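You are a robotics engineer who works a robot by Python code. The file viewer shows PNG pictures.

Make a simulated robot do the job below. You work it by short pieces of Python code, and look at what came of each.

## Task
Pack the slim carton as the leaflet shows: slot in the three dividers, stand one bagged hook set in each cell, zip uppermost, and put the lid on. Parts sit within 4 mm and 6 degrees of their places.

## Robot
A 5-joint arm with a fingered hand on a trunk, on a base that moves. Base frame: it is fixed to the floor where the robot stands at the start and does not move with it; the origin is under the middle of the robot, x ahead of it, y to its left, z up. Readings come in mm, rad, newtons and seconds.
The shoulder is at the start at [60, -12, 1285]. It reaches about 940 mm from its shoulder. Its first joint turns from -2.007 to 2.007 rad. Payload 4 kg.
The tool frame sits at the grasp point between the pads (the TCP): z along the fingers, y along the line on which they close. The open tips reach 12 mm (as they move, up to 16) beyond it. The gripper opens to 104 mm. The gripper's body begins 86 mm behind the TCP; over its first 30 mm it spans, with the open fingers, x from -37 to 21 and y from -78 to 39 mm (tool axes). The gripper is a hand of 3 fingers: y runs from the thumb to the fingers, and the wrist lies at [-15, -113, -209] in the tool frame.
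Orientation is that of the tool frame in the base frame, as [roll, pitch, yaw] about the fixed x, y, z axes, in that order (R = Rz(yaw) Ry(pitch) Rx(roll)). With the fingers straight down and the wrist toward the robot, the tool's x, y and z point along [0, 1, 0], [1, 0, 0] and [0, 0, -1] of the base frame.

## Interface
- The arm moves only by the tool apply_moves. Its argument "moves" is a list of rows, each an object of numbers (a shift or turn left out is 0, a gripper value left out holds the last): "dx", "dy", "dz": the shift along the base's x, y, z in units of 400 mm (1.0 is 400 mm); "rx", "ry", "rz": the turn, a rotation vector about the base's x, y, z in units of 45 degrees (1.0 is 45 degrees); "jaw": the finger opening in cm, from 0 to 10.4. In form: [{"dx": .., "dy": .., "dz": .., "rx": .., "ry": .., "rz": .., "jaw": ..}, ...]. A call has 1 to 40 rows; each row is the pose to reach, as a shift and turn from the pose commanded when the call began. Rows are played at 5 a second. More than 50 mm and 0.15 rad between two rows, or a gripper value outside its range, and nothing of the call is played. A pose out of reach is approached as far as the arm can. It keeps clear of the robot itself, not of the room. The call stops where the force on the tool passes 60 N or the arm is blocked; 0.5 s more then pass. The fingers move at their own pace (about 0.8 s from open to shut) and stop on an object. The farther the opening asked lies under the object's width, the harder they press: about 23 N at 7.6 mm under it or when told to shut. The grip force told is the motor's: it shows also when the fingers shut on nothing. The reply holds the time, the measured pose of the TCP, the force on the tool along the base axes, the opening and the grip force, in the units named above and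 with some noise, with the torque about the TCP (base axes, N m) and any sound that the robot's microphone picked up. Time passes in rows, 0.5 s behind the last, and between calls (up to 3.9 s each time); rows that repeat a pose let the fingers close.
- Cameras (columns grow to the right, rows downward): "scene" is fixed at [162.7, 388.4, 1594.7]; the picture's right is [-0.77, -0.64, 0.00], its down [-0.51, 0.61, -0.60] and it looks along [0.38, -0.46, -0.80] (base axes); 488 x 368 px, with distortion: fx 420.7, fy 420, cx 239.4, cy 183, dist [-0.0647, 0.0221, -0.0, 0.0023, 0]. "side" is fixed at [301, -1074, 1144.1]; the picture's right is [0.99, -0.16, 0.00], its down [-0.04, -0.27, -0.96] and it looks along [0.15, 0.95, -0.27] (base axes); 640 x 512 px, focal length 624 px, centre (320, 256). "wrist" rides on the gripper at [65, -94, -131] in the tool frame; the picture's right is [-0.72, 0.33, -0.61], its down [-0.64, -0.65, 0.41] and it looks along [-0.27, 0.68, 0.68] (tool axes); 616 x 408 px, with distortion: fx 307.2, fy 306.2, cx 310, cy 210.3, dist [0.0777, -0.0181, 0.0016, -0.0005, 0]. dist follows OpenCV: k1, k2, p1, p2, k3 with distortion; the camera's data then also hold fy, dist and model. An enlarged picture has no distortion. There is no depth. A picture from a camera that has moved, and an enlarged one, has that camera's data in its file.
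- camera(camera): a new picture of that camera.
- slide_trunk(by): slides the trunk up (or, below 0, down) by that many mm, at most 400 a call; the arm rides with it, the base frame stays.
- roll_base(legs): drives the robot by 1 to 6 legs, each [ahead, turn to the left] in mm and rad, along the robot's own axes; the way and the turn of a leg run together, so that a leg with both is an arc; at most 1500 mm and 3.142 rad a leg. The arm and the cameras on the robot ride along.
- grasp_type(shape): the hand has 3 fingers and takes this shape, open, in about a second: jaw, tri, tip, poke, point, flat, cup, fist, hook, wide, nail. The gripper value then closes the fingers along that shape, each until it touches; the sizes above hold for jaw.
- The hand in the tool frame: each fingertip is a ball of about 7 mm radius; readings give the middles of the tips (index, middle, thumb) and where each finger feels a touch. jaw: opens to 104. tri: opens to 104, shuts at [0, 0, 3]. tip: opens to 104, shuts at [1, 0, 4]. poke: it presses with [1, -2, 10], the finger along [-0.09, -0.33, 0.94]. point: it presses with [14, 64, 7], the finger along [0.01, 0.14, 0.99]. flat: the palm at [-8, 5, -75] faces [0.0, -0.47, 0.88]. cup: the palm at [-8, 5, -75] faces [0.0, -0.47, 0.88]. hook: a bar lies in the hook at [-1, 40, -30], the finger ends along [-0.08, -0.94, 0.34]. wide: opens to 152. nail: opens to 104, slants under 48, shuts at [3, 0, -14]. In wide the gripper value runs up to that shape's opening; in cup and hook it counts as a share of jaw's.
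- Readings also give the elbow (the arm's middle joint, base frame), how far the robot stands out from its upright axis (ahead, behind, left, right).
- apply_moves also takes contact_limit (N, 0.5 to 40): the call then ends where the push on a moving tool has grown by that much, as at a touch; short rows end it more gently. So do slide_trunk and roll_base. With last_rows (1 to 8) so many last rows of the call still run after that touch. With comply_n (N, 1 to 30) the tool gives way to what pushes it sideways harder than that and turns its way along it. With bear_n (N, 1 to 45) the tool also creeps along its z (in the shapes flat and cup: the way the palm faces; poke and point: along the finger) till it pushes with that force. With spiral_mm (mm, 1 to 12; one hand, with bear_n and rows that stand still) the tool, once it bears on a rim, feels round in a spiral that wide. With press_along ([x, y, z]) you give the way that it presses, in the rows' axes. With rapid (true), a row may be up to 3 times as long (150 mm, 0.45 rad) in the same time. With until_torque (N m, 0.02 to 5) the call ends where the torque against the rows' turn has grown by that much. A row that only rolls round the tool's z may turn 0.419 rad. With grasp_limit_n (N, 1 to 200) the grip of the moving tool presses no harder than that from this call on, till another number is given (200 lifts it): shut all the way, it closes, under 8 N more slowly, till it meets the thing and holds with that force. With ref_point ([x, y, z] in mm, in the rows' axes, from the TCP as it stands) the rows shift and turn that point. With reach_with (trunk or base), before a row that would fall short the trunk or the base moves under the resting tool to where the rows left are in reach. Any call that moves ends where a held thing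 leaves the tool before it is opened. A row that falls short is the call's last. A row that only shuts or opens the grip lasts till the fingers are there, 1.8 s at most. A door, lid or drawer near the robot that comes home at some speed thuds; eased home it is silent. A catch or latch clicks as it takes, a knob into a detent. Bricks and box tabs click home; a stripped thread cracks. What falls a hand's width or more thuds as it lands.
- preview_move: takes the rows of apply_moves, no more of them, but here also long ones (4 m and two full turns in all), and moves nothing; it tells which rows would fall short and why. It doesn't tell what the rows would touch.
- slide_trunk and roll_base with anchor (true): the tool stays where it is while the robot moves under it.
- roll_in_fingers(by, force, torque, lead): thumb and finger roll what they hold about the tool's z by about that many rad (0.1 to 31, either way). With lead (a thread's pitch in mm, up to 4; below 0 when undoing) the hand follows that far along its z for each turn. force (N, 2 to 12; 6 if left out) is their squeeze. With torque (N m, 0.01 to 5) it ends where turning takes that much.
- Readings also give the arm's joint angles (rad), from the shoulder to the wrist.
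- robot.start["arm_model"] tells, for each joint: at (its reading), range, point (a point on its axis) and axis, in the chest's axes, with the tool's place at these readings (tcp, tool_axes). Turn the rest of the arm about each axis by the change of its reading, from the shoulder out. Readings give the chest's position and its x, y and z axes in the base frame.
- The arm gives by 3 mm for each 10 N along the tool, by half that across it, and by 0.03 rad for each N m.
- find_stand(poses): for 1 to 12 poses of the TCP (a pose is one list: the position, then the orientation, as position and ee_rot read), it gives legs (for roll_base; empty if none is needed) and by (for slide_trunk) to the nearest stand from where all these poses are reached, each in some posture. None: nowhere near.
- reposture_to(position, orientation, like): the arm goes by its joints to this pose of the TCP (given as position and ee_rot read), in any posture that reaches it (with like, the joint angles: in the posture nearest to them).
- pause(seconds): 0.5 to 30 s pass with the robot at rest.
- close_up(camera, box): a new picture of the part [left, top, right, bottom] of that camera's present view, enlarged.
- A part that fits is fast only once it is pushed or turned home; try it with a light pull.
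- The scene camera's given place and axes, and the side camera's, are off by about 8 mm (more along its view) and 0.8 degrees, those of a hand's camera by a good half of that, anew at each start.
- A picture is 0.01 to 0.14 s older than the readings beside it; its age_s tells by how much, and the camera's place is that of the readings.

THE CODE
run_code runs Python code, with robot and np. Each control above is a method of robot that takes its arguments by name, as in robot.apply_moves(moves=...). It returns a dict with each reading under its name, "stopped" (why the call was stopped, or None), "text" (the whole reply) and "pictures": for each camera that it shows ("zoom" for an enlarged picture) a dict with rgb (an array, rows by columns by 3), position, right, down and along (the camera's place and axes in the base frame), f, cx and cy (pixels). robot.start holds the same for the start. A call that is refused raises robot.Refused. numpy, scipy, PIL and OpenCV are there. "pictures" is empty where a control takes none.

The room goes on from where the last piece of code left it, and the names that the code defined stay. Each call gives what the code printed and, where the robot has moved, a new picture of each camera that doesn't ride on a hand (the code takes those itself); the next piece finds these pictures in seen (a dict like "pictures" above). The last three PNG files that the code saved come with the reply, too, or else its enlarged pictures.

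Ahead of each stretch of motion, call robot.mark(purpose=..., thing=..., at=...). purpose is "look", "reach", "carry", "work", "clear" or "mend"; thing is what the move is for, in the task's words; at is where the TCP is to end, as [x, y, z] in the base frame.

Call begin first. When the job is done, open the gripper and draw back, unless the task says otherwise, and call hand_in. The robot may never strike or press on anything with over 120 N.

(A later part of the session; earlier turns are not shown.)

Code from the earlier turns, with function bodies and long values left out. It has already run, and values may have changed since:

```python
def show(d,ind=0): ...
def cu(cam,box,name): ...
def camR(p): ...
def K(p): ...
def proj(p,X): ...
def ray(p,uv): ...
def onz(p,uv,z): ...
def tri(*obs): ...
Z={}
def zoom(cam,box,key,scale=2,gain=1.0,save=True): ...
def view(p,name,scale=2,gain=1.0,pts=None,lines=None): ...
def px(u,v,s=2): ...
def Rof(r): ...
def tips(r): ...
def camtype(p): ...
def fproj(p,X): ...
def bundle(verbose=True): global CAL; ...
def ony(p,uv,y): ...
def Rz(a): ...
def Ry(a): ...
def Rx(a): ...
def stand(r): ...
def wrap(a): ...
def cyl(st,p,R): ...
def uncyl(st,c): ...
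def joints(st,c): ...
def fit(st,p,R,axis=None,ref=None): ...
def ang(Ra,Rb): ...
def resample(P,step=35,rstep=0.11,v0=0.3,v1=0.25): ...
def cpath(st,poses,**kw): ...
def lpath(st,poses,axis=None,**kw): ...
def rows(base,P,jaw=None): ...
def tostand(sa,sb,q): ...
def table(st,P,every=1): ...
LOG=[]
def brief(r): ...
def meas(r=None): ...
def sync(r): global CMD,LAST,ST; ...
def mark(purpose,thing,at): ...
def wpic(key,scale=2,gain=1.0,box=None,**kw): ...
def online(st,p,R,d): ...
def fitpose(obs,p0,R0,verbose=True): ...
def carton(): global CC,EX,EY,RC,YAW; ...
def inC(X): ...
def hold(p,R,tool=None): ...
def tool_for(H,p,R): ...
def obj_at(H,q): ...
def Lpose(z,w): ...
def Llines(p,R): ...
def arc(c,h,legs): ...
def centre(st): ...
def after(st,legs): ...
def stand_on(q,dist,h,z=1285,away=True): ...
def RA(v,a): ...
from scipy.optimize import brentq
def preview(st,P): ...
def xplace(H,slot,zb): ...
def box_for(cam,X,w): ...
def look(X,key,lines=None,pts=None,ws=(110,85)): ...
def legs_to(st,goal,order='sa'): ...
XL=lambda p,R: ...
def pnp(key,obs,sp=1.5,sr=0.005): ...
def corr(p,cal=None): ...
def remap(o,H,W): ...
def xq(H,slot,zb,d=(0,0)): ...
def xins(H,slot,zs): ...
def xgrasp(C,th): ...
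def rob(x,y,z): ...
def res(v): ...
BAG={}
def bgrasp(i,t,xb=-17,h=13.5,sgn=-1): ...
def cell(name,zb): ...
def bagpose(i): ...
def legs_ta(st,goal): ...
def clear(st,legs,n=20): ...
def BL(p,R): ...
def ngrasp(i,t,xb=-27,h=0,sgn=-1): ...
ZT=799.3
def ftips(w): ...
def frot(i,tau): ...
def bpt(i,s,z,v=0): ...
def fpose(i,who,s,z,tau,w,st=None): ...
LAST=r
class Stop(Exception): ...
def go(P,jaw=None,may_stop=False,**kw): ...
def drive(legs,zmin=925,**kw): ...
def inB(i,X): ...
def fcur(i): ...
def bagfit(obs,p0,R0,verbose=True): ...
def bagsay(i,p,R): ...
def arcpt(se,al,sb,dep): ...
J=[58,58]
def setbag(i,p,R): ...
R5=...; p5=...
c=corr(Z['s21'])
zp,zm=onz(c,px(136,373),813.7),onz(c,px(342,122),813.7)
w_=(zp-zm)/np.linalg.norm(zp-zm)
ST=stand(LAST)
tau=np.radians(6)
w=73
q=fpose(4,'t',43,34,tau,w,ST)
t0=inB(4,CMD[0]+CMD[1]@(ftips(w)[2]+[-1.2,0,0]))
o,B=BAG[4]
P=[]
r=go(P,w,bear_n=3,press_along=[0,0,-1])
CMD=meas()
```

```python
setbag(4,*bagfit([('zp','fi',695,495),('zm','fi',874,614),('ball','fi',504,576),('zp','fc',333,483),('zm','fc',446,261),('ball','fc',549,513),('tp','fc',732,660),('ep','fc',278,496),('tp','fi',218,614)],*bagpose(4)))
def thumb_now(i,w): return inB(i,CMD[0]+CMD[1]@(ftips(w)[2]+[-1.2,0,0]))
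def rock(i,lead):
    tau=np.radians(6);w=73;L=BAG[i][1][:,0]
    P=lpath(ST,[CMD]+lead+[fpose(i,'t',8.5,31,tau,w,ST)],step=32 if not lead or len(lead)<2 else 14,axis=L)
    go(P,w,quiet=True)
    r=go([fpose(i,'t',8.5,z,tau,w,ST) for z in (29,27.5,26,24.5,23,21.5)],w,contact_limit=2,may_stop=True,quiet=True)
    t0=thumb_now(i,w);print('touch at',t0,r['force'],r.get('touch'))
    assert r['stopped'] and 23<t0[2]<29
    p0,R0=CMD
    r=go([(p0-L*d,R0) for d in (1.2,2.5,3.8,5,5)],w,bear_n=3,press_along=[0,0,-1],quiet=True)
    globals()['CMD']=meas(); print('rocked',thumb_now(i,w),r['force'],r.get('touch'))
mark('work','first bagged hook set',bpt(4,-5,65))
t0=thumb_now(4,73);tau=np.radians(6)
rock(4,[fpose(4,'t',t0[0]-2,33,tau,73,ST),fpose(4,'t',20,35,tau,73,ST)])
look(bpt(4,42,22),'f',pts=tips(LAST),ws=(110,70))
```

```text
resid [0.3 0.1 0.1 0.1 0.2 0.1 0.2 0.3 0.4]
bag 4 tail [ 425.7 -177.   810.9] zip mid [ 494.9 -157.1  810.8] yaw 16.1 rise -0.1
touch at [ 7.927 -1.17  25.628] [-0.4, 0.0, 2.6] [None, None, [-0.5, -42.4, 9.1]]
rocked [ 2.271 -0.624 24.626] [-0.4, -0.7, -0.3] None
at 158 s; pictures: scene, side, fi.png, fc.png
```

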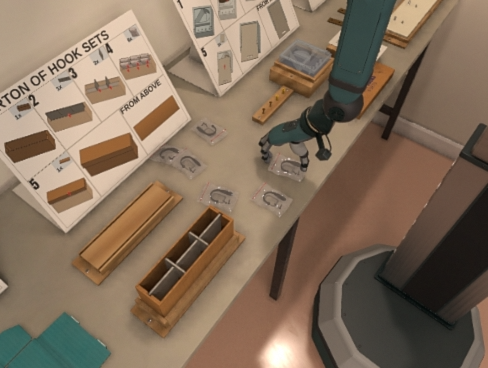

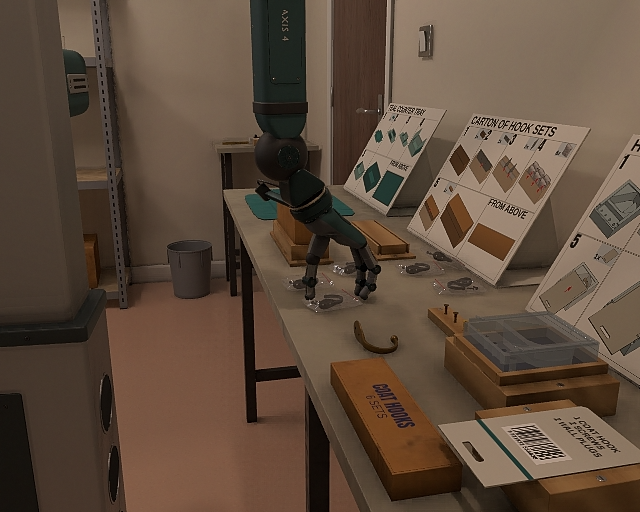

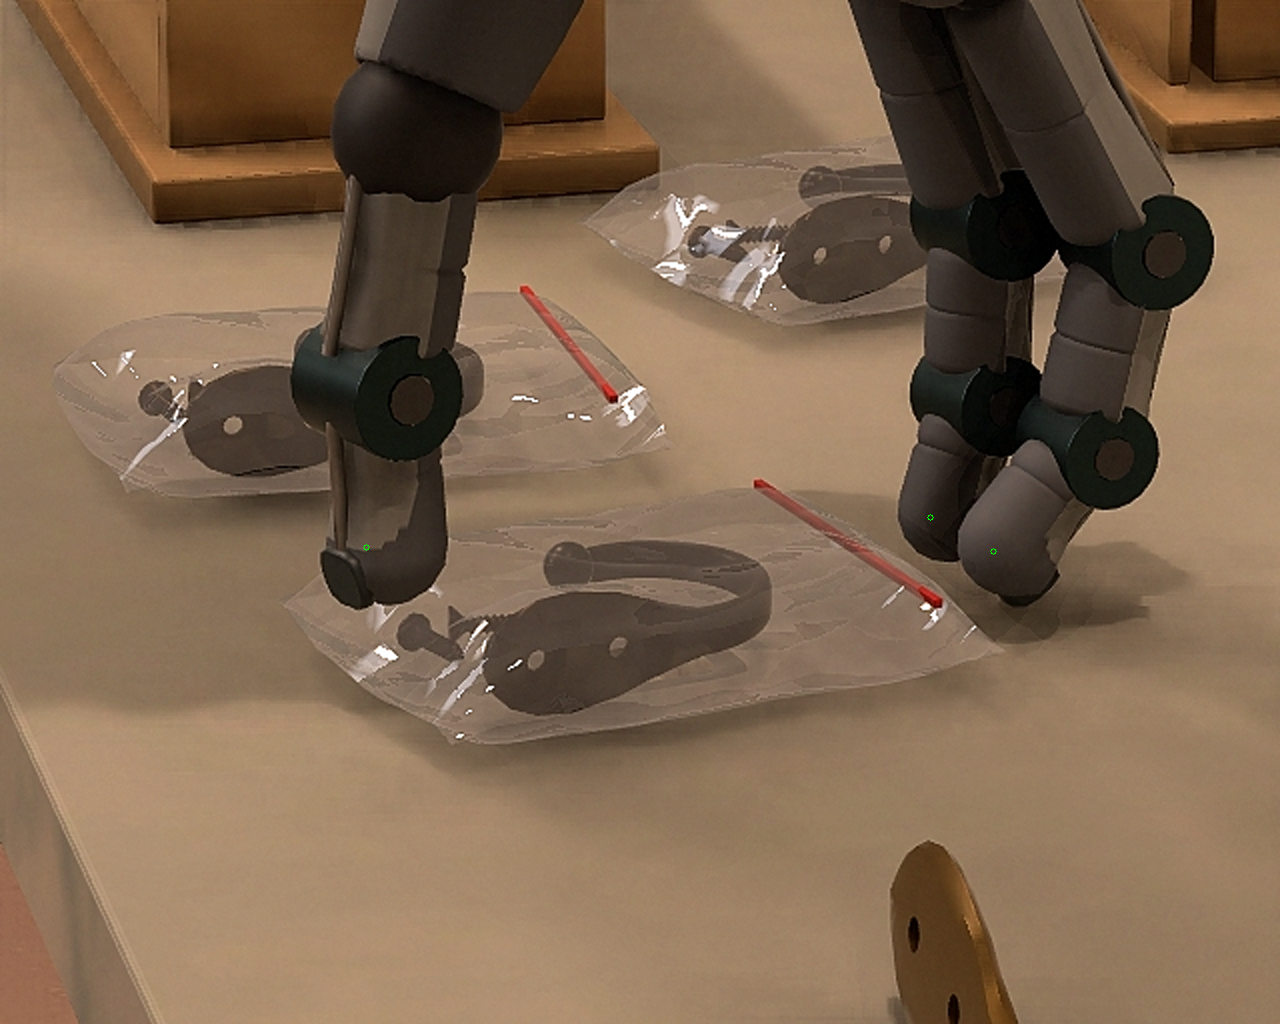

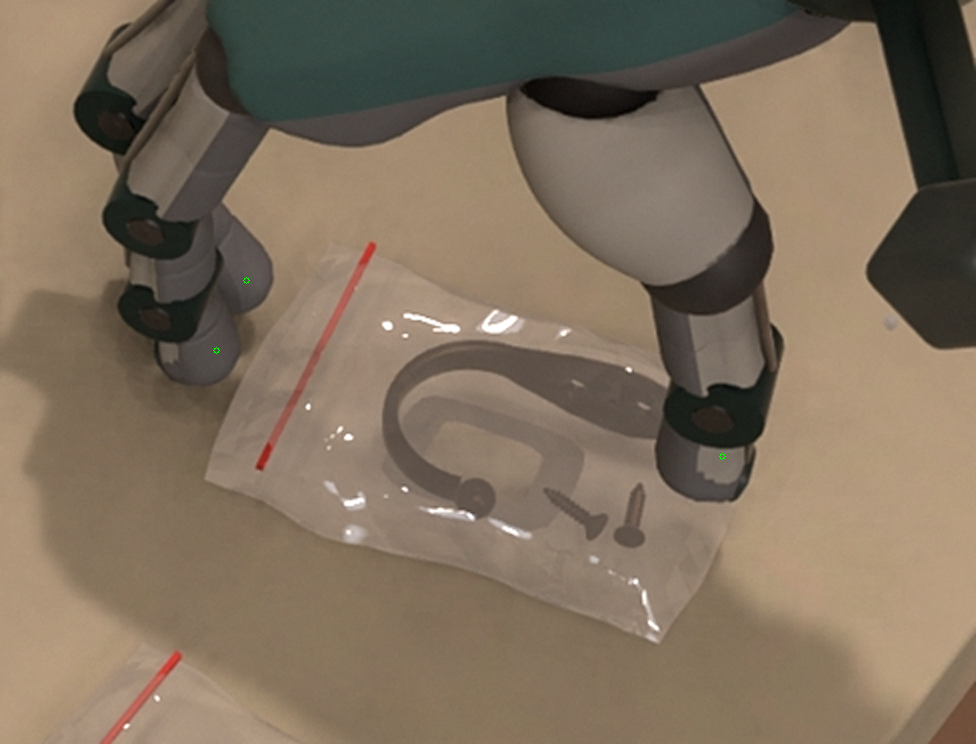

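```python
X=bpt(4,35,15)
look(X,'g',ws=(110,85))
wpic('gw',2,1.2)
print(BAG[4], thumb_now(4,73))
```

```text
(array([ 494.874, -157.067,  801.4  ]), array([[ 0.961, -0.277,  0.   ],
       [ 0.277,  0.961,  0.   ],
       [ 0.   ,  0.   ,  1.   ]])) [ 2.271 -0.624 24.626]
at 158 s; pictures: gi.png, gc.png, gw.png
```

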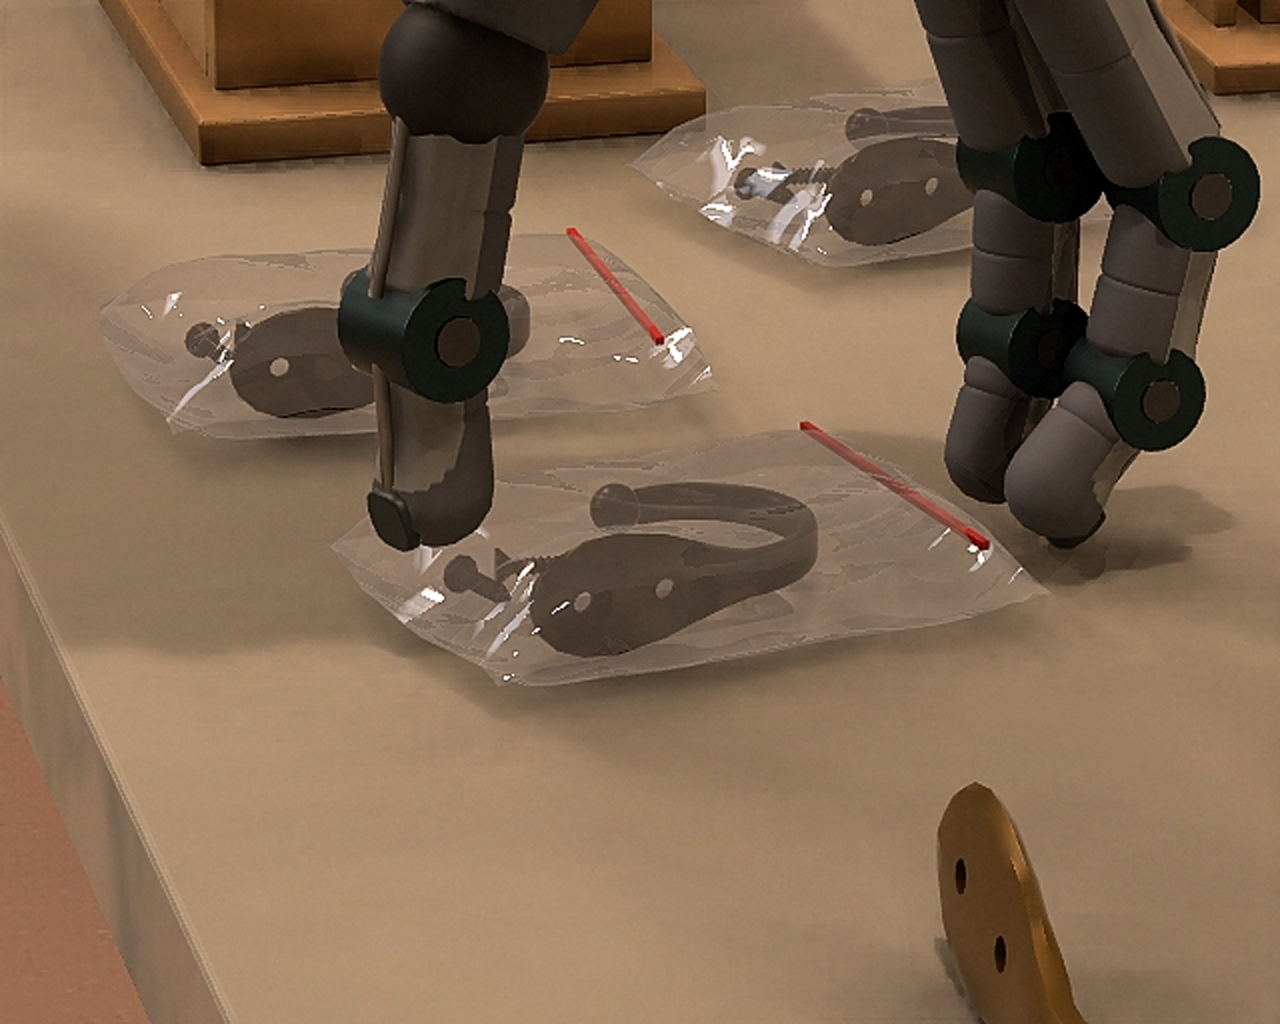

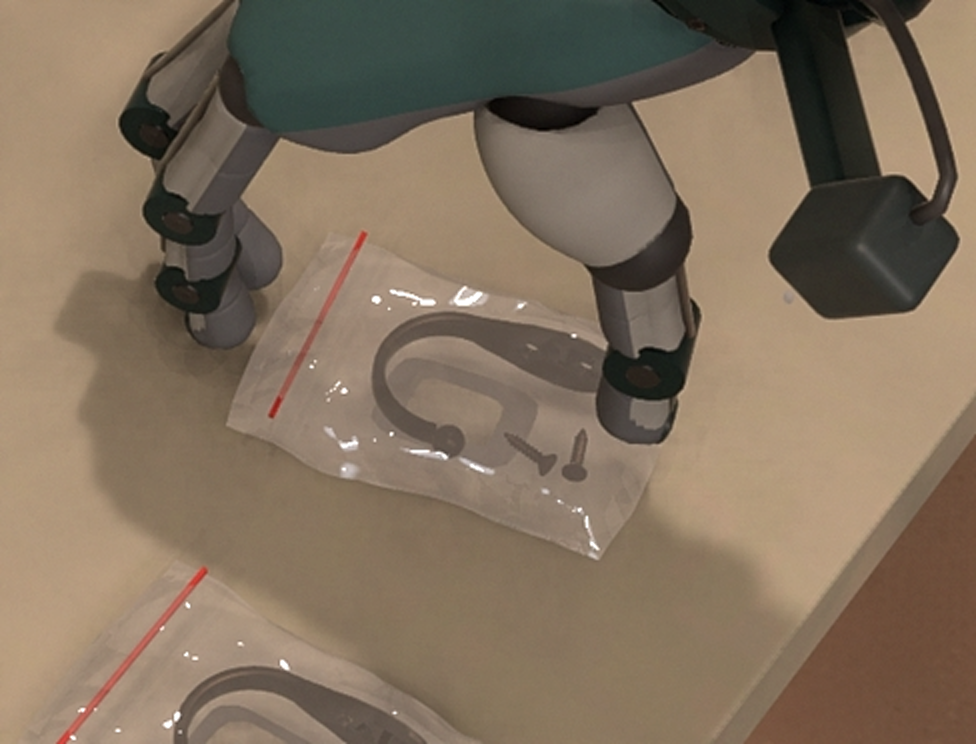

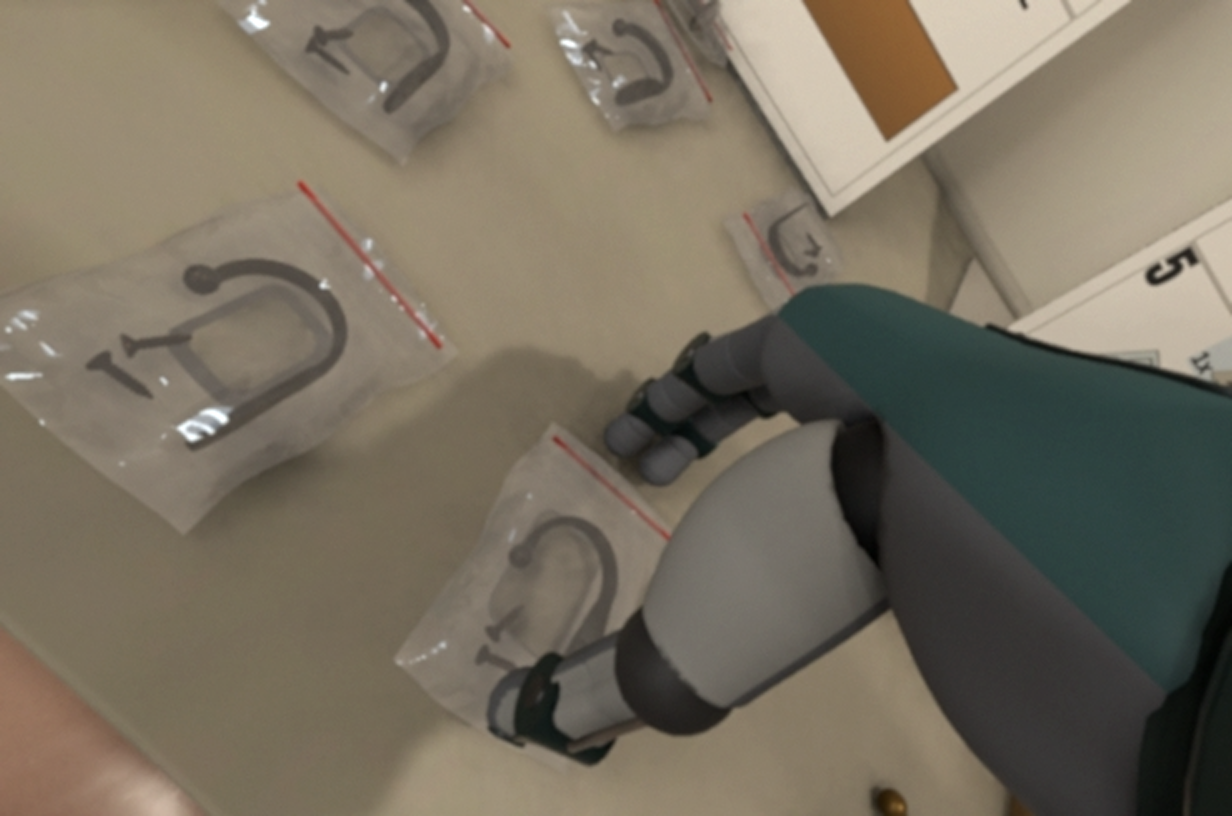

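```python
obs=[('zp','gi',805,425),('zm','gi',985,544),('ball','gi',614,506),('tp','gi',333,547),('tm','gi',500,685),('em','gi',1050,592),
('zp','gc',273,416),('zm','gc',364,233),('ball','gc',450,440),('tp','gc',598,558),('ep','gc',228,425)]
p,R=bagfit(obs,*bagpose(4))[:2]
bagsay(4,p,R)
print([inB(4,t).round(1) for t in tips(LAST)])
```

```text
resid [0.2 0.  0.2 0.9 0.2 0.4 0.4 0.2 0.2 0.3 0.3]
tail edge [ 0.8 -0.7  7.1] zip edge [81.8 -0.4  7.5] rise 0.2 width axis [-0.004  1.    -0.001]
[array([88.9,  5.6, 13.7]), array([ 89.9, -11. ,  14. ]), array([ 1.4,  0.4, 24.4])]
at 158 s; pictures: none, as the robot has not moved
```

```python
import re,ast
def parse(t):
    d={}
    for l in t.split('\n'):
        if ': ' in l:
            k,v=l.split(': ',1)
            try: d[k]=ast.literal_eval(v)
            except Exception: d[k]=v
        else: d.setdefault('x',[]).append(l)
    return d
print(len(LOG))
for t in LOG[-24:]:
    d=parse(t); T=tips(d)
    print(d['time'],d['shape'],d['opening'],'F',d['force'],'ff',d['finger_force'],'thumb',(T[2]-[0,0,ZT]).round(1),'idx',(T[0]-[0,0,ZT]).round(1),d.get('touch'),d.get('x'),d.get('stopped'))
```

```text
50
94.4 jaw 48.0 F [0.5, -0.6, 1.4] ff 4.6 thumb [456.6 -40.9  12.4] idx [ 463.7 -103.5   11.9] [[5.5, 23.9, 6.1], [-10.9, 25.3, 6.6], [0.3, -31.7, 5.3]] None None
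96.8 jaw 62.3 F [-0.4, 0.2, 1.6] ff 0.1 thumb [455.4 -37.5   9.6] idx [ 462.4 -114.2    9.2] [-, [-16.1, 36.9, 12.0], -] None None
97.8 jaw 52.4 F [0.1, 0.9, 2.7] ff 5.1 thumb [456.3 -40.7   9.9] idx [ 463.4 -108.2   11.2] [[5.7, 29.7, 7.0], [-12.0, 29.6, 6.0], [-0.2, -28.9, 5.5]] None None
99.4 jaw 30.2 F [0.4, 0.2, -0.3] ff 0.1 thumb [455.2 -52.8  31.4] idx [462.1 -95.4  31.9] None None None
103.2 nail 63.8 F [0.1, 0.7, 0.3] ff 0.1 thumb [455.2 -34.3  37.4] idx [ 456.1 -113.4   38.7] None None None
106.3 nail 59.5 F [-0.1, -0.4, 0.0] ff 0.1 thumb [446.5 -34.   10.9] idx [ 448.7 -110.     9.6] [-, -, [-4.4, -37.1, 4.4]] None None
107.2 nail 57.7 F [1.0, 0.1, 8.1] ff 5.1 thumb [445.4 -37.9   9.9] idx [ 447.6 -106.4    8.6] [[1.8, 29.4, -1.5], -, [-0.7, -30.7, -1.9]] None None
107.7 nail 57.1 F [-0.2, 1.3, 8.7] ff 4.8 thumb [445.5 -37.9  10. ] idx [ 447.7 -106.4    8.5] [[2.2, 29.5, -1.2], -, [-1.4, -30.9, -2.6]] None None
108.9 nail 56.2 F [-0.1, 0.9, -0.1] ff 5.8 thumb [447.3 -40.5  21.9] idx [ 449.  -106.4   20.5] [[-0.2, 27.9, -4.7], -, [-0.6, -26.6, -5.8]] None None
112.5 nail 18.8 F [0.5, 0.6, -0.4] ff 11.6 thumb [446.6 -46.4  28.1] idx [451.6 -81.   27.1] None None None
128.2 jaw 95.0 F [0.2, -0.6, 2.0] ff 0.0 thumb [509.1 118.3  15.9] idx [606.6  70.4  12.7] [[5.8, 50.4, 10.2], -, -] None None
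134.1 jaw 81.2 F [-0.1, 0.4, 0.1] ff 0.1 thumb [447.6 187.8 155.7] idx [537.2 161.2 140.9] None None None
138.3 jaw 81.5 F [-0.2, -0.1, -0.8] ff 0.0 thumb [ 405.3 -214.8  154.6] idx [ 497.7 -201.2  139.8] None None None
140.0 jaw 72.2 F [-0.7, -0.3, 0.5] ff 0.0 thumb [ 414.9 -216.7   32.5] idx [ 502.  -203.1   21.1] None None None
141.7 jaw 72.2 F [0.3, -0.1, 2.3] ff 0.1 thumb [ 412.5 -214.6   26. ] idx [ 500.8 -201.5   15. ] [-, -, [0.4, -43.3, 8.9]] None None
143.4 jaw 74.9 F [-0.3, 0.6, 2.2] ff 0.0 thumb [ 408.  -215.9   25.3] idx [ 496.3 -202.8   14.3] [-, -, [-0.4, -42.2, 8.8]] None None
145.2 jaw 42.0 F [-0.6, -0.8, 8.0] ff 2.6 thumb [ 418.4 -216.5   26.1] idx [ 469.6 -205.4   16.6] [[6.6, 32.3, -21.7], -, [-2.1, -22.3, 7.3]] None None
147.7 jaw 42.8 F [-1.0, -0.3, -1.1] ff 0.1 thumb [ 378.3 -218.2   59.6] idx [ 433.6 -207.8   58.8] None None None
149.3 jaw 70.9 F [-0.2, 0.1, -1.0] ff 0.0 thumb [ 400.6 -214.5   30.9] idx [ 483.7 -188.5   21.5] None None None
150.9 jaw 71.4 F [0.3, 0.7, 0.9] ff 0.2 thumb [ 399.3 -215.5   26.7] idx [ 482.4 -189.5   17.3] [-, -, [4.3, -49.6, 11.7]] None None
153.4 jaw 73.0 F [-0.8, 0.6, 3.9] ff 0.1 thumb [ 472.1 -159.6   27.8] idx [ 553.9 -133.    16.6] [-, -, [3.7, -47.7, 10.9]] None None
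155.0 jaw 71.2 F [-0.1, 0.6, 0.5] ff 0.1 thumb [ 435.1 -174.6   29.7] idx [ 516.3 -145.9   18.5] None None None
156.5 jaw 75.6 F [-0.4, 0.0, 2.6] ff 0.0 thumb [ 432.6 -175.2   25.4] idx [ 515.1 -146.1   14.7] [-, -, [-0.5, -42.4, 9.1]] None None
157.9 jaw 73.3 F [-0.4, -0.7, -0.3] ff 0.1 thumb [ 427.  -176.3   24.4] idx [ 509.5 -147.1   13.7] None None None
at 158 s; pictures: none, as the robot has not moved
```

```python
setbag(4,p,R)
def rock(i,lead,s0=10.5,draw=4.5,F=4):
    tau=np.radians(6);w=73;L=BAG[i][1][:,0]
    P=lpath(ST,[CMD]+lead+[fpose(i,'t',s0,30.5,tau,w,ST)],step=32 if not lead or len(lead)<2 else 14,axis=L)
    go(P,w,quiet=True)
    r=go([fpose(i,'t',s0,z,tau,w,ST) for z in (29,27.5,26,24.5,23)],w,contact_limit=2.5,may_stop=True,quiet=True)
    t0=thumb_now(i,w);print('touch at',t0,r['force'],r.get('touch'),r['fingertips'][2])
    assert r['stopped'] and 23<t0[2]<30
    p0,R0=CMD
    r=go([(p0-L*d*draw,R0) for d in (.2,.45,.75,1)],w,bear_n=F,quiet=True)
    globals()['CMD']=meas(); print('rocked',thumb_now(i,w),r['force'],r.get('touch'),r['fingertips'][2])
mark('mend','bagged hook set',fpose(4,'t',6,26,np.radians(6),73,ST)[0])
rock(4,[fpose(4,'t',3,29.5,np.radians(6),73,ST)])
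look(bpt(4,35,15),'h')
```

```text
bag 4 tail [ 426.6 -177.5  810.5] zip mid [ 495.7 -157.2  810.8] yaw 16.3 rise 0.2
touch at [11.881  0.766 25.955] [-0.7, 0.4, 0.8] [None, None, [-0.6, -43.8, 10.0]] [-0.2, -45.1, 3.1]
rocked [ 9.046 -0.332 26.144] [-0.5, 0.6, 2.7] [None, None, [0.7, -42.4, 8.8]] [-0.1, -43.9, 3.7]
at 162 s; pictures: scene, side, hi.png, hc.png
```

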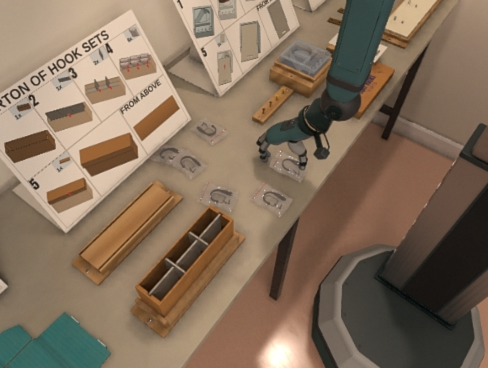

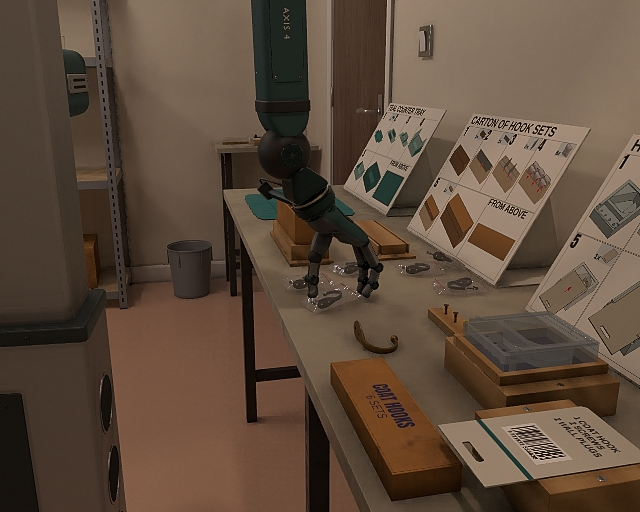

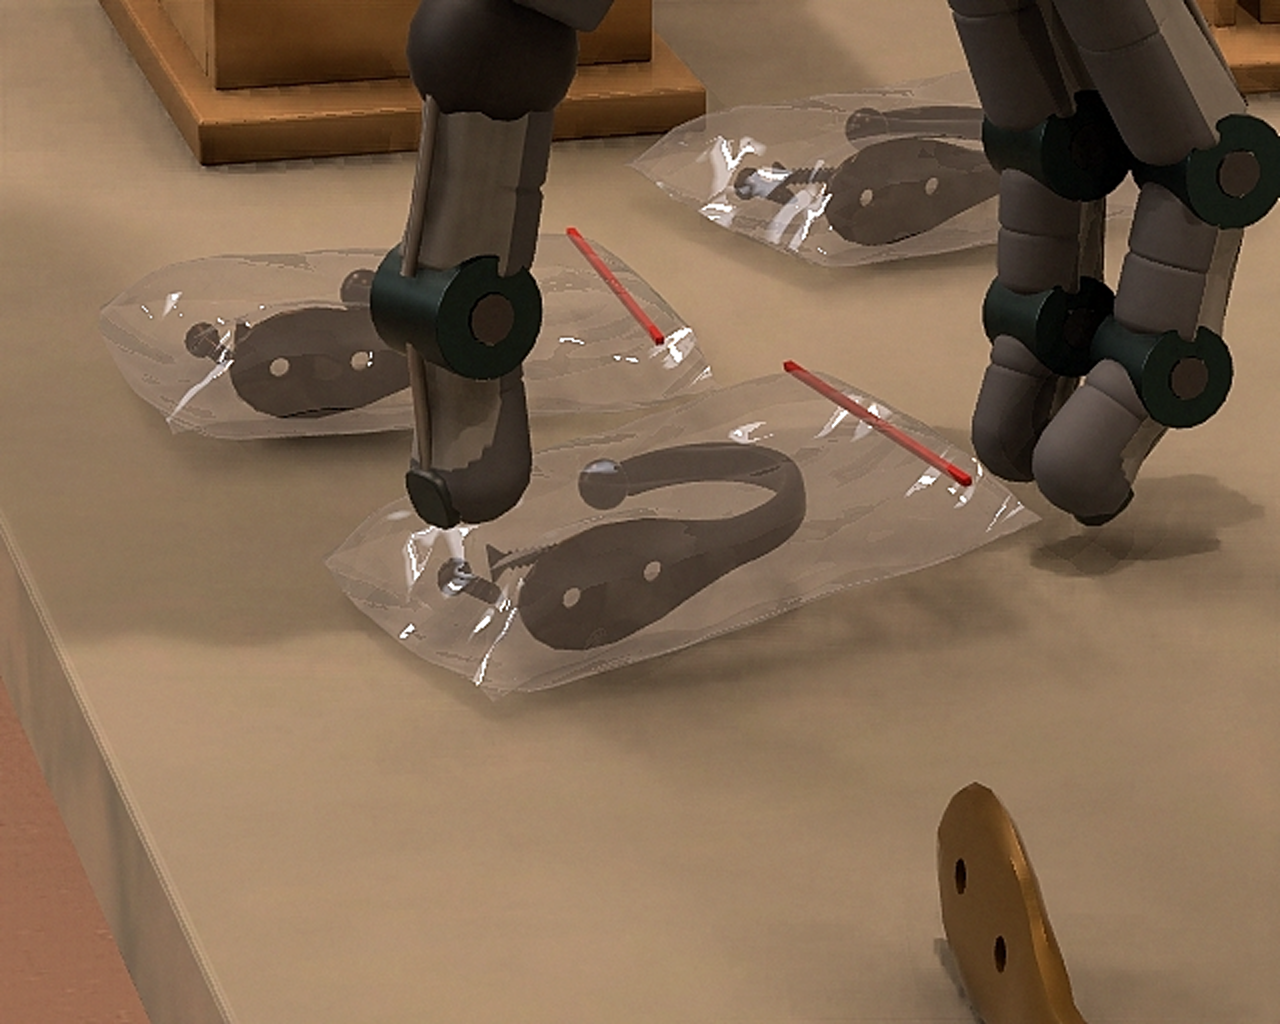

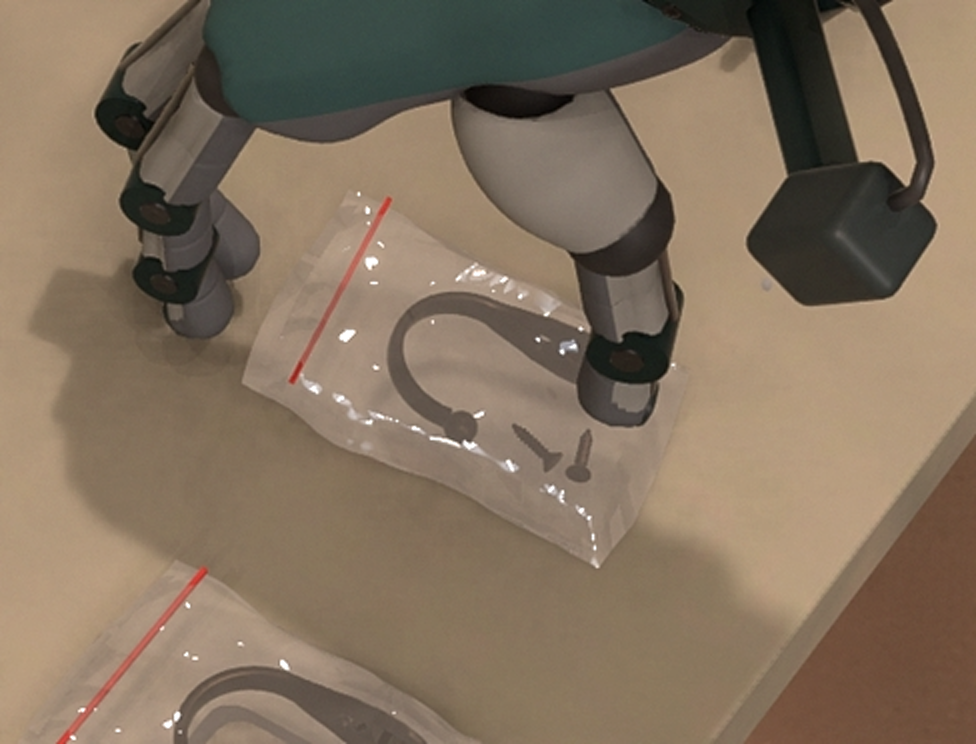

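```python
obs=[('zp','hi',788,365),('zm','hi',968,482),('ball','hi',602,483),('tp','hi',326,565),('tm','hi',492,699),('em','hi',1040,518),
('zp','hc',292,382),('zm','hc',389,198),('ball','hc',460,426),('tp','hc',598,568),('ep','hc',243,383),('tm','hc',688,372)]
p,R=bagfit(obs,*bagpose(4))[:2]
bagsay(4,p,R)
print([inB(4,t).round(1) for t in tips(LAST)], LAST['opening'])
for t in LOG[-3:]:
    d=parse(t); T=tips(d); print(d['time'],inB(4,T[2]).round(1),inB(4,d['position']).round(1),d['force'])
```

```text
resid [0.8 0.4 0.4 0.1 0.8 0.4 0.1 0.9 0.4 0.2 0.4 0.9]
tail edge [-0.8  0.1  4.5] zip edge [78.8 -1.9 19.6] rise 10.6 width axis [ 0.024  1.    -0.   ]
[array([95.6,  6.4, 15.3]), array([ 96.7, -10.1,  15.8]), array([ 9.3,  0.7, 25.2])] 71.2
158.7 [11.3  0.3 29. ] [56.5  0.5 27.5] [-0.3, 0.1, 0.2]
160.1 [11.   1.8 25.7] [56.2  2.1 24.1] [-0.7, 0.4, 0.8]
161.2 [ 9.3  0.7 25.2] [53.4  0.9 24.2] [-0.5, 0.6, 2.7]
at 162 s; pictures: none, as the robot has not moved
```

```python
BPOLY=np.array([(0,5.3),(9,0),(52,0),(81,5),(81,5.8),(72,12.0),(55,18.9),(9,18.9)],float)
def dense(P,step=0.5):
    out=[]
    for a,b in zip(P,np.roll(P,-1,0)):
        n=max(1,int(np.linalg.norm(b-a)/step)); out+=[a+(b-a)*k/n for k in range(n)]
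    return np.array(out)
BD=dense(BPOLY)
def bag2(al,x):
    c,s=np.cos(al),np.sin(al); Q=(BD-[0,5.3])@np.array([[c,s],[-s,c]]); Q[:,1]-=Q[:,1].min(); Q[:,0]+=x; return Q
def hand2(sf,zf,tau,w):
    y=np.array([np.cos(tau),-np.sin(tau)]); u=np.array([np.sin(tau),np.cos(tau)]); f=np.array([sf,zf]); t=f-y*(w+14.7)+u*1.1
    return [f,f+y*11.5+u*14.5,f+y*14+u*42],[t,t-y*4+u*24,t-y*5+u*50]
def dseg(Q,C):
    best=(1e9,None)
    for a,b in zip(C[:-1],C[1:]):
        d=b-a; k=np.clip((Q-a)@d/(d@d),0,1); D=np.linalg.norm(Q-a-k[:,None]*d,axis=1); j=D.argmin()
        if D[j]<best[0]: best=(D[j],j)
    return best[0]-7,best[1]
def loosest(zf,tau,w,sf=0):
    F,T=hand2(sf,zf,tau,w)
    def xof(al):
        x=T[0][0]+45
        for k in range(200):
            d=dseg(bag2(al,x),T)[0]
            if d<0.02: return x
            x-=d
            if x<T[0][0]-90: return None
        return x
    prev=None
    for a in np.arange(95,5,-0.5):
        al=np.radians(a); x=xof(al)
        if x is None: return None
        Q=bag2(al,x); d,j=dseg(Q,F)
        if d<0:
            jt=dseg(Q,T)[1]; L=np.array([np.cos(al),np.sin(al)]); o=Q[0]
            return dict(al=a,tail=round(o[0],1),sbf=round((F[0]-o)@L,1),sbt=round((T[0]-o)@L,1),cf=BD[j].round(0),edge=(Q[np.argmax(BD[:,0])]-F[0]).round(1),thumb=T[0].round(1))
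    return None
for sf,zf,tau,w in [(82,13,8.5,61),(76,13,9,55),(72.5,15,8,55),(66,21.7,5,50),(62.9,27.4,2.5,45),(58.8,33.3,0,40),(55.6,36.7,0,35),(52.1,39.9,0,31),(48.2,44.1,0,27.5),(42.5,49.3,0,24),(34.4,54.4,0,21),(25.4,58.5,0,21),(15,61.3,0,21)]:
    print((sf,zf,tau,w),loosest(zf,np.radians(tau),w,sf))
```

```text
(82, 13, 8.5, 61) {'al': np.float64(14.0), 'tail': np.float64(3.0), 'sbf': np.float64(79.0), 'sbt': np.float64(9.5), 'cf': array([81.,  5.]), 'edge': array([-0.3,  9.3]), 'thumb': array([ 7.3, 25.3])}
(76, 13, 9, 55) {'al': np.float64(18.0), 'tail': np.float64(4.1), 'sbf': np.float64(71.7), 'sbt': np.float64(10.1), 'cf': array([81.,  5.]), 'edge': array([ 5.2, 14. ]), 'thumb': array([ 7.3, 25. ])}
(72.5, 15, 8, 55) {'al': np.float64(18.0), 'tail': np.float64(-2.1), 'sbf': np.float64(74.9), 'sbt': np.float64(12.7), 'cf': array([81.,  5.]), 'edge': array([ 2.6, 12. ]), 'thumb': array([ 3.6, 25.8])}
(66, 21.7, 5, 50) {'al': np.float64(21.5), 'tail': np.float64(-10.2), 'sbf': np.float64(78.2), 'sbt': np.float64(20.8), 'cf': array([81.,  5.]), 'edge': array([-0.7,  9.3]), 'thumb': array([ 1.6, 28.4])}
(62.9, 27.4, 2.5, 45) {'al': np.float64(26.0), 'tail': np.float64(-11.8), 'sbf': np.float64(78.8), 'sbt': np.float64(26.8), 'cf': array([81.,  5.]), 'edge': array([-1.7,  8.7]), 'thumb': array([ 3.3, 31.1])}
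(58.8, 33.3, 0, 40) {'al': np.float64(31.0), 'tail': np.float64(-13.1), 'sbf': np.float64(78.8), 'sbt': np.float64(32.5), 'cf': array([81.,  5.]), 'edge': array([-2.3,  8.2]), 'thumb': array([ 4.1, 34.4])}
(55.6, 36.7, 0, 35) {'al': np.float64(35.0), 'tail': np.float64(-12.1), 'sbf': np.float64(76.5), 'sbt': np.float64(36.5), 'cf': array([81.,  5.]), 'edge': array([-1.2,  9.5]), 'thumb': array([ 5.9, 37.8])}
(52.1, 39.9, 0, 31) {'al': np.float64(38.5), 'tail': np.float64(-12.0), 'sbf': np.float64(75.0), 'sbt': np.float64(39.9), 'cf': array([81.,  5.]), 'edge': array([-0.6, 10.3]), 'thumb': array([ 6.4, 41. ])}
(48.2, 44.1, 0, 27.5) {'al': np.float64(41.5), 'tail': np.float64(-14.0), 'sbf': np.float64(75.8), 'sbt': np.float64(44.9), 'cf': array([81.,  5.]), 'edge': array([-1.3,  9.3]), 'thumb': array([ 6. , 45.2])}
(42.5, 49.3, 0, 24) {'al': np.float64(46.5), 'tail': np.float64(-15.6), 'sbf': np.float64(75.8), 'sbt': np.float64(49.9), 'cf': array([74.,  4.]), 'edge': array([-2.1,  9.2]), 'thumb': array([ 3.8, 50.4])}
(34.4, 54.4, 0, 21) {'al': np.float64(52.5), 'tail': np.float64(-17.9), 'sbf': np.float64(75.0), 'sbt': np.float64(54.1), 'cf': array([74.,  4.]), 'edge': array([-2.8,  9.7]), 'thumb': array([-1.3, 55.5])}
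(25.4, 58.5, 0, 21) None
(15, 61.3, 0, 21) None
at 162 s; pictures: none, as the robot has not moved
```

```python
BPOLY=np.array([(0,5.3),(14,0),(52,0),(81,5),(81,5.8),(72,12.0),(55,18.9),(12,18.9),(8,17.5)],float); BD=dense(BPOLY)
def design(al,tau,sbf,gap=0.7):
    "tail fixed at s=0; fingers touch the underside at sbf; thumb 'gap' off the dome"
    al=np.radians(al);tau=np.radians(tau);Q=bag2(al,0);L=np.array([np.cos(al),np.sin(al)]);N=np.array([L[1],-L[0]])
    dep=brentq(lambda d:dseg(Q,hand2(*(Q[0]+L*sbf+N*d),tau,50)[0])[0],6,30); f=Q[0]+L*sbf+N*dep
    ws=np.arange(80,5,-0.25)
    for w in ws:
        if dseg(Q,hand2(*f,tau,w)[1])[0]<gap: break
    T=hand2(*f,tau,w)[1][0]
    return f.round(1),w,T.round(1),round((T-Q[0])@L,1),(Q[np.argmax(BD[:,0])]-f).round(1),round(dep,1)
for al,tau,sbf in [(19,9,70),(22,9,68),(25,9,66.5),(28,9,65),(32,9,64),(36,9,63),(41,9,62),(47,9,61),(54,8,59),(62,7,57),(72,5,56),(80,4,55),(87,3,55)]:
    print(al,tau,sbf,design(al,tau,sbf))
```

```text
19 9 70 (array([70.3, 11.2]), np.float64(54.5), array([ 2.2, 23.1]), np.float64(9.4), array([ 6.4, 15.3]), 12.7)
22 9 68 (array([67.8, 13.7]), np.float64(49.5), array([ 4.6, 24.8]), np.float64(13.5), array([ 7.4, 16.4]), 12.7)
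25 9 66.5 (array([65.8, 16.2]), np.float64(45.0), array([ 7. , 26.6]), np.float64(17.6), array([ 7.7, 17.7]), 13.1)
28 9 65 (array([63.6, 18.8]), np.float64(41.25), array([ 8.5, 28.6]), np.float64(21.0), array([ 8., 19.]), 13.3)
32 9 64 (array([60.8, 23.5]), np.float64(35.0), array([11.9, 32.4]), np.float64(27.2), array([ 8.1, 19.1]), 12.3)
36 9 63 (array([57.6, 28. ]), np.float64(30.0), array([13.6, 36. ]), np.float64(32.2), array([ 8.1, 19.4]), 11.2)
41 9 62 (array([53.8, 32.6]), np.float64(26.0), array([13.8, 40.1]), np.float64(36.7), array([ 7.5, 20.3]), 10.7)
47 9 61 (array([49.5, 37.2]), np.float64(23.25), array([12.2, 44.2]), np.float64(40.7), array([ 5.9, 21.8]), 10.8)
54 8 59 (array([43.7, 41.2]), np.float64(21.5), array([ 8. , 47.3]), np.float64(43.0), array([ 4.1, 24.2]), 11.2)
62 7 57 (array([36.9, 44.9]), np.float64(20.0), array([ 2.6, 50.2]), np.float64(45.6), array([ 1.3, 26.5]), 11.5)
72 5 56 (array([28.4, 49.6]), np.float64(18.75), array([-4.8, 53.7]), np.float64(49.5), array([-3.1, 27.3]), 11.7)
80 4 55 (array([21.3, 52.1]), np.float64(18.5), array([-11.8,  55.5]), np.float64(52.6), array([-6.9, 27.6]), 11.9)
87 3 55 (array([14.7, 54.3]), np.float64(18.25), array([-18.1,  57.1]), np.float64(56.1), array([-10.2,  26.6]), 11.9)
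at 162 s; pictures: none, as the robot has not moved
```

```python
CAGE=[(69,14.5,9,50),(65.3,17,9,46),(62.5,19.5,9,42),(60,22.5,9,38),(58.5,25,9,34.5),(56,28,9,31),(52.3,32.6,9,27.5),(48,37.2,9,24.3),(42.2,41.2,8,24.3),(35.4,44.9,7,21),(27,49.6,5,21),(20,52.1,4,21),(13.2,54.3,3,21)]
for sf,zf,tau,w in CAGE[:10]:
    l=loosest(zf,np.radians(tau),w,sf); print((sf,zf,tau,w),l and {k:(float(v) if np.ndim(v)==0 else v) for k,v in l.items()})
def under(i,ds=-2.3):
    "rows that slide the fingers under, relative to the present thumb point"
    t0=thumb_now(i,73); P=[];J=[]
    for k,w in enumerate((69,65,61,57.5,54)):
        u=(k+1)/5; P.append(fpose(i,'t',t0[0]+ds*min(1,1.6*u),t0[2]-0.3*u,np.radians(6+3*u),w,ST)); J.append(w)
    return P,J,t0
P,J,t0=under(4)
print(t0, np.degrees(ang(fpose(4,'t',t0[0],t0[2],np.radians(6),73,ST)[1],CMD[1])))
dz=t0[2]-25.6
for sf,zf,tau,w in CAGE[:6]:
    P.append(fpose(4,'f',sf,zf+dz,np.radians(tau),w,ST)); J.append(w)
for q,w in zip(P,J): print(w,[inB(4,q[0]+q[1]@t).round(1) for t in ftips(w)])
```

```text
(69, 14.5, 9, 50) {'al': 19.0, 'tail': -4.8, 'sbf': 74.3, 'sbt': 17.7, 'cf': array([81.,  5.]), 'edge': array([ 2.9, 12. ]), 'thumb': array([ 5.3, 25.7])}
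(65.3, 17, 9, 46) {'al': 20.0, 'tail': -9.5, 'sbf': 76.0, 'sbt': 23.4, 'cf': array([81.,  5.]), 'edge': array([ 1.5, 10.6]), 'thumb': array([ 5.5, 27.6])}
(62.5, 19.5, 9, 42) {'al': 22.5, 'tail': -10.6, 'sbf': 75.0, 'sbt': 27.2, 'cf': array([81.,  5.]), 'edge': array([ 1.9, 11.2]), 'thumb': array([ 6.7, 29.5])}
(60, 22.5, 9, 38) {'al': 25.0, 'tail': -11.4, 'sbf': 74.2, 'sbt': 31.1, 'cf': array([81.,  5.]), 'edge': array([ 2.2, 11.5]), 'thumb': array([ 8.1, 31.8])}
(58.5, 25, 9, 34.5) {'al': 28.0, 'tail': -9.5, 'sbf': 71.8, 'sbt': 33.2, 'cf': array([81.,  5.]), 'edge': array([ 3.6, 12.8]), 'thumb': array([10.1, 33.8])}
(56, 28, 9, 31) {'al': 31.0, 'tail': -9.2, 'sbf': 70.3, 'sbt': 36.0, 'cf': array([81.,  5.]), 'edge': array([ 4.3, 13.5]), 'thumb': array([11. , 36.2])}
(52.3, 32.6, 9, 27.5) {'al': 34.0, 'tail': -12.1, 'sbf': 71.6, 'sbt': 41.5, 'cf': array([70.,  3.]), 'edge': array([ 3. , 12.4]), 'thumb': array([10.8, 40.3])}
(48, 37.2, 9, 24.3) {'al': 39.5, 'tail': -11.8, 'sbf': 69.8, 'sbt': 44.8, 'cf': array([68.,  3.]), 'edge': array([ 2.9, 14.1]), 'thumb': array([ 9.7, 44.4])}
(42.2, 41.2, 8, 24.3) {'al': 37.0, 'tail': -25.3, 'sbf': 78.7, 'sbt': 51.9, 'cf': array([78.,  4.]), 'edge': array([-2.7,  7.3]), 'thumb': array([ 3.7, 47.7])}
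(35.4, 44.9, 7, 21) {'al': 49.0, 'tail': -16.4, 'sbf': 67.8, 'sbt': 48.8, 'cf': array([66.,  2.]), 'edge': array([ 1.6, 16. ]), 'thumb': array([ 0.1, 50.3])}
[ 9.046 -0.332 26.144] 0.227493684809934
69 [array([91.4,  6.7, 15.1]), array([ 91.2, -10.3,  15.7]), array([ 8.3,  1.2, 26. ])]
65 [array([86.6,  6.7, 14.7]), array([ 86.4, -10.3,  15.2]), array([ 7.6,  1.2, 26. ])]
61 [array([81.8,  6.7, 14.4]), array([ 81.6, -10.3,  14.9]), array([ 6.8,  1.2, 25.9])]
57.5 [array([78.1,  6.7, 14. ]), array([ 77.9, -10.3,  14.6]), array([ 6.7,  1.2, 25.8])]
54 [array([74.5,  6.7, 13.8]), array([ 74.3, -10.3,  14.3]), array([ 6.7,  1.2, 25.8])]
50 [array([69.1,  7.2, 14.9]), array([68.9, -9.8, 15.4]), array([ 5.3,  1.7, 26.2])]
46 [array([65.4,  7.2, 17.4]), array([65.2, -9.8, 17.9]), array([ 5.5,  1.7, 28.1])]
42 [array([62.6,  7.2, 19.9]), array([62.4, -9.8, 20.4]), array([ 6.7,  1.7, 30. ])]
38 [array([60.1,  7.2, 22.9]), array([59.9, -9.8, 23.4]), array([ 8.1,  1.6, 32.4])]
34.5 [array([58.6,  7.2, 25.4]), array([58.4, -9.8, 25.9]), array([10.1,  1.6, 34.3])]
31 [array([56.1,  7.2, 28.3]), array([55.9, -9.8, 28.9]), array([11. ,  1.6, 36.8])]
at 162 s; pictures: none, as the robot has not moved
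```

```python
for w,tau,zs in [(50,9,(12.5,13,13.5)),(46,9,(14,15,16)),(42,9,(16,17,18)),(38,9,(19,20,21)),(34,9,(22,23,24,25)),(30.5,9,(25,26.5,28)),(27,9,(29,31,33)),(24,9,(33,35,37)),(21,8,(38,41,44))]:
    for z in zs:
        l=loosest(z,np.radians(tau),w,0); print(w,tau,z,l and (float(l['al']),'sf',round(-2-l['tail'],1),'sbf',float(l['sbf']),'sbt',float(l['sbt']),'edge',l['edge'],l['cf']))
```

```text
50 9 12.5 (22.5, 'sf', np.float64(65.1), 'sbf', 66.8, 'sbt', 12.2, 'edge', array([ 7.9, 18.2]), array([81.,  5.]))
50 9 13 (20.5, 'sf', np.float64(67.4), 'sbf', 69.6, 'sbt', 13.8, 'edge', array([ 6.5, 15.1]), array([81.,  5.]))
50 9 13.5 (20.0, 'sf', np.float64(68.8), 'sbf', 71.1, 'sbt', 15.0, 'edge', array([ 5.4, 14.1]), array([81.,  5.]))
46 9 14 (28.5, 'sf', np.float64(59.9), 'sbf', 61.0, 'sbt', 13.6, 'edge', array([ 9.5, 24.4]), array([81.,  5.]))
46 9 15 (23.0, 'sf', np.float64(65.3), 'sbf', 67.8, 'sbt', 16.9, 'edge', array([ 7.4, 16.4]), array([81.,  5.]))
46 9 16 (21.5, 'sf', np.float64(69.0), 'sbf', 71.9, 'sbt', 20.2, 'edge', array([ 4.4, 13.4]), array([81.,  5.]))
42 9 16 (32.5, 'sf', np.float64(56.2), 'sbf', 57.7, 'sbt', 15.9, 'edge', array([10.3, 27.3]), array([81.,  5.]))
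42 9 17 (29.5, 'sf', np.float64(59.6), 'sbf', 62.0, 'sbt', 18.3, 'edge', array([ 9. , 22.6]), array([81.,  5.]))
42 9 18 (24.5, 'sf', np.float64(65.5), 'sbf', 68.9, 'sbt', 22.2, 'edge', array([ 6.4, 15.3]), array([81.,  5.]))
38 9 19 (35.0, 'sf', np.float64(54.4), 'sbf', 57.1, 'sbt', 20.0, 'edge', array([10.1, 27.2]), array([81.,  5.]))
38 9 20 (31.5, 'sf', np.float64(58.3), 'sbf', 61.9, 'sbt', 22.5, 'edge', array([ 8.9, 22.1]), array([81.,  5.]))
38 9 21 (26.5, 'sf', np.float64(64.5), 'sbf', 68.9, 'sbt', 26.6, 'edge', array([ 6.1, 14.9]), array([81.,  5.]))
34 9 22 (38.0, 'sf', np.float64(51.8), 'sbf', 55.9, 'sbt', 23.5, 'edge', array([10.3, 27.6]), array([81.,  5.]))
34 9 23 (35.0, 'sf', np.float64(55.3), 'sbf', 60.1, 'sbt', 25.8, 'edge', array([ 9.3, 23.2]), array([81.,  5.]))
34 9 24 (29.5, 'sf', np.float64(61.9), 'sbf', 67.4, 'sbt', 30.0, 'edge', array([ 6.8, 15.6]), array([81.,  5.]))
34 9 25 (28.5, 'sf', np.float64(64.8), 'sbf', 70.6, 'sbt', 32.7, 'edge', array([ 4.5, 13.4]), array([81.,  5.]))
30.5 9 25 (40.5, 'sf', np.float64(49.6), 'sbf', 55.4, 'sbt', 26.9, 'edge', array([10.2, 27.4]), array([81.,  5.]))
30.5 9 26.5 (36.0, 'sf', np.float64(55.1), 'sbf', 61.8, 'sbt', 30.6, 'edge', array([ 8.6, 20.9]), array([81.,  5.]))
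30.5 9 28 (31.5, 'sf', np.float64(62.0), 'sbf', 69.2, 'sbt', 35.6, 'edge', array([ 5.2, 14.1]), array([81.,  5.]))
27 9 29 (41.5, 'sf', np.float64(49.3), 'sbf', 57.6, 'sbt', 32.0, 'edge', array([ 9.6, 24.4]), array([81.,  5.]))
27 9 31 (37.0, 'sf', np.float64(56.0), 'sbf', 65.0, 'sbt', 36.8, 'edge', array([ 6.9, 17.5]), array([64.,  2.]))
27 9 33 (35.0, 'sf', np.float64(61.1), 'sbf', 70.6, 'sbt', 41.4, 'edge', array([ 3.4, 13.2]), array([70.,  3.]))
24 9 33 (45.0, 'sf', np.float64(47.1), 'sbf', 58.0, 'sbt', 36.2, 'edge', array([ 8.4, 24.1]), array([57.,  1.]))
24 9 35 (43.0, 'sf', np.float64(51.0), 'sbf', 62.6, 'sbt', 39.7, 'edge', array([ 6.4, 20. ]), array([62.,  2.]))
24 9 37 (40.5, 'sf', np.float64(56.0), 'sbf', 68.1, 'sbt', 43.8, 'edge', array([ 3.8, 15.4]), array([67.,  3.]))
21 8 38 (56.5, 'sf', np.float64(37.7), 'sbf', 53.6, 'sbt', 39.2, 'edge', array([ 5.3, 29.4]), array([52.,  0.]))
21 8 41 (52.5, 'sf', np.float64(43.3), 'sbf', 60.1, 'sbt', 43.5, 'edge', array([ 4.2, 23.1]), array([59.,  1.]))
21 8 44 (48.0, 'sf', np.float64(50.5), 'sbf', 67.9, 'sbt', 48.8, 'edge', array([ 1.9, 16. ]), array([66.,  2.]))
at 162 s; pictures: none, as the robot has not moved
```

```python
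CAGE=[(67.5,12.8,10,50),(62.5,13.8,10,46),(59,16.2,10,42),(56.5,19.2,10,38),(54,22.4,10,34),(52,25.6,10,30.5),(50,29.4,10,27),(47,33.5,9.5,24),(40,38.5,8.5,21),(33,42.5,7,21),(25,47.5,5.5,21),(18,50.5,4,21),(11.5,53,3,21)]
def under(i,ds=-2.5):
    t0=thumb_now(i,73); P=[];J=[]
    for k,w in enumerate((69,65,61,57.5,54)):
        u=(k+1)/5; P.append(fpose(i,'t',t0[0]+ds*min(1,1.6*u),t0[2]-0.4*u,np.radians(6+3.4*u),w,ST)); J.append(w)
    return P,J,t0
def cage(i,steps,dz,prev,ds=0):
    "two rows a step, the opening leading"
    P=[];J=[]
    for sf,zf,tau,w in steps:
        q=fpose(i,'f',sf+ds,zf+dz,np.radians(tau),w,ST)
        mid=(q[0]*.7+prev[0]*.3,q[1]); mid[0][2]=(q[0][2]+prev[0][2])/2
        P+=[mid,q];J+=[w,w];prev=q
    return P,J
P,J,t0=under(4); dz=t0[2]-25.6
P2,J2=cage(4,CAGE[:5],dz,P[-1])
mark('work','bagged hook set',P2[-1][0])
r=go(P+P2,J+J2,grasp_limit_n=4,may_stop=True)
print(r['stopped'],[inB(4,t).round(1) for t in tips(r)],r.get('touch'))
look(bpt(4,35,25),'h')
```

```text
{'stopped': None, 'time': 165.9, 'position': [454.0, -168.2, 829.8], 'ee_rot': [-2.976, 0.046, 1.856], 'force': [-0.7, 0.2, 0.3], 'wrist_torque': [0.01, 0.02, 0.0], 'opening': 31.7, 'finger_force': 2.3, 'fingertips': [[5.9, 19.8, 3.1], [-10.4, 23.6, 3.1], [0.4, -21.7, 2.8]], 'joint angles': [1.368, 1.089, 0.0, 2.042, 0.0, -0.473, -0.098], 'robot x, y, heading': [27.6, -327.2, 1.569], 'chest position': [30.0, -325.2, 1286.2]}
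   {'touch': [None, None, [1.3, -16.2, 7.0]], "joints allow a turn about the tool's z of": [0.0, 0.0], 'stops so far': 1}
  err [-2.1 -1.  -0.4] [ 0.03 -0.53  0.04] stand now [  30.198 -265.2   1286.206    1.567]
None [array([47.9,  6.8, 23.9]), array([51.7, -9.5, 24. ]), array([ 7. ,  1.6, 31.3])] [None, None, [1.3, -16.2, 7.0]]
at 166 s; pictures: scene, side, hi.png, hc.png
```

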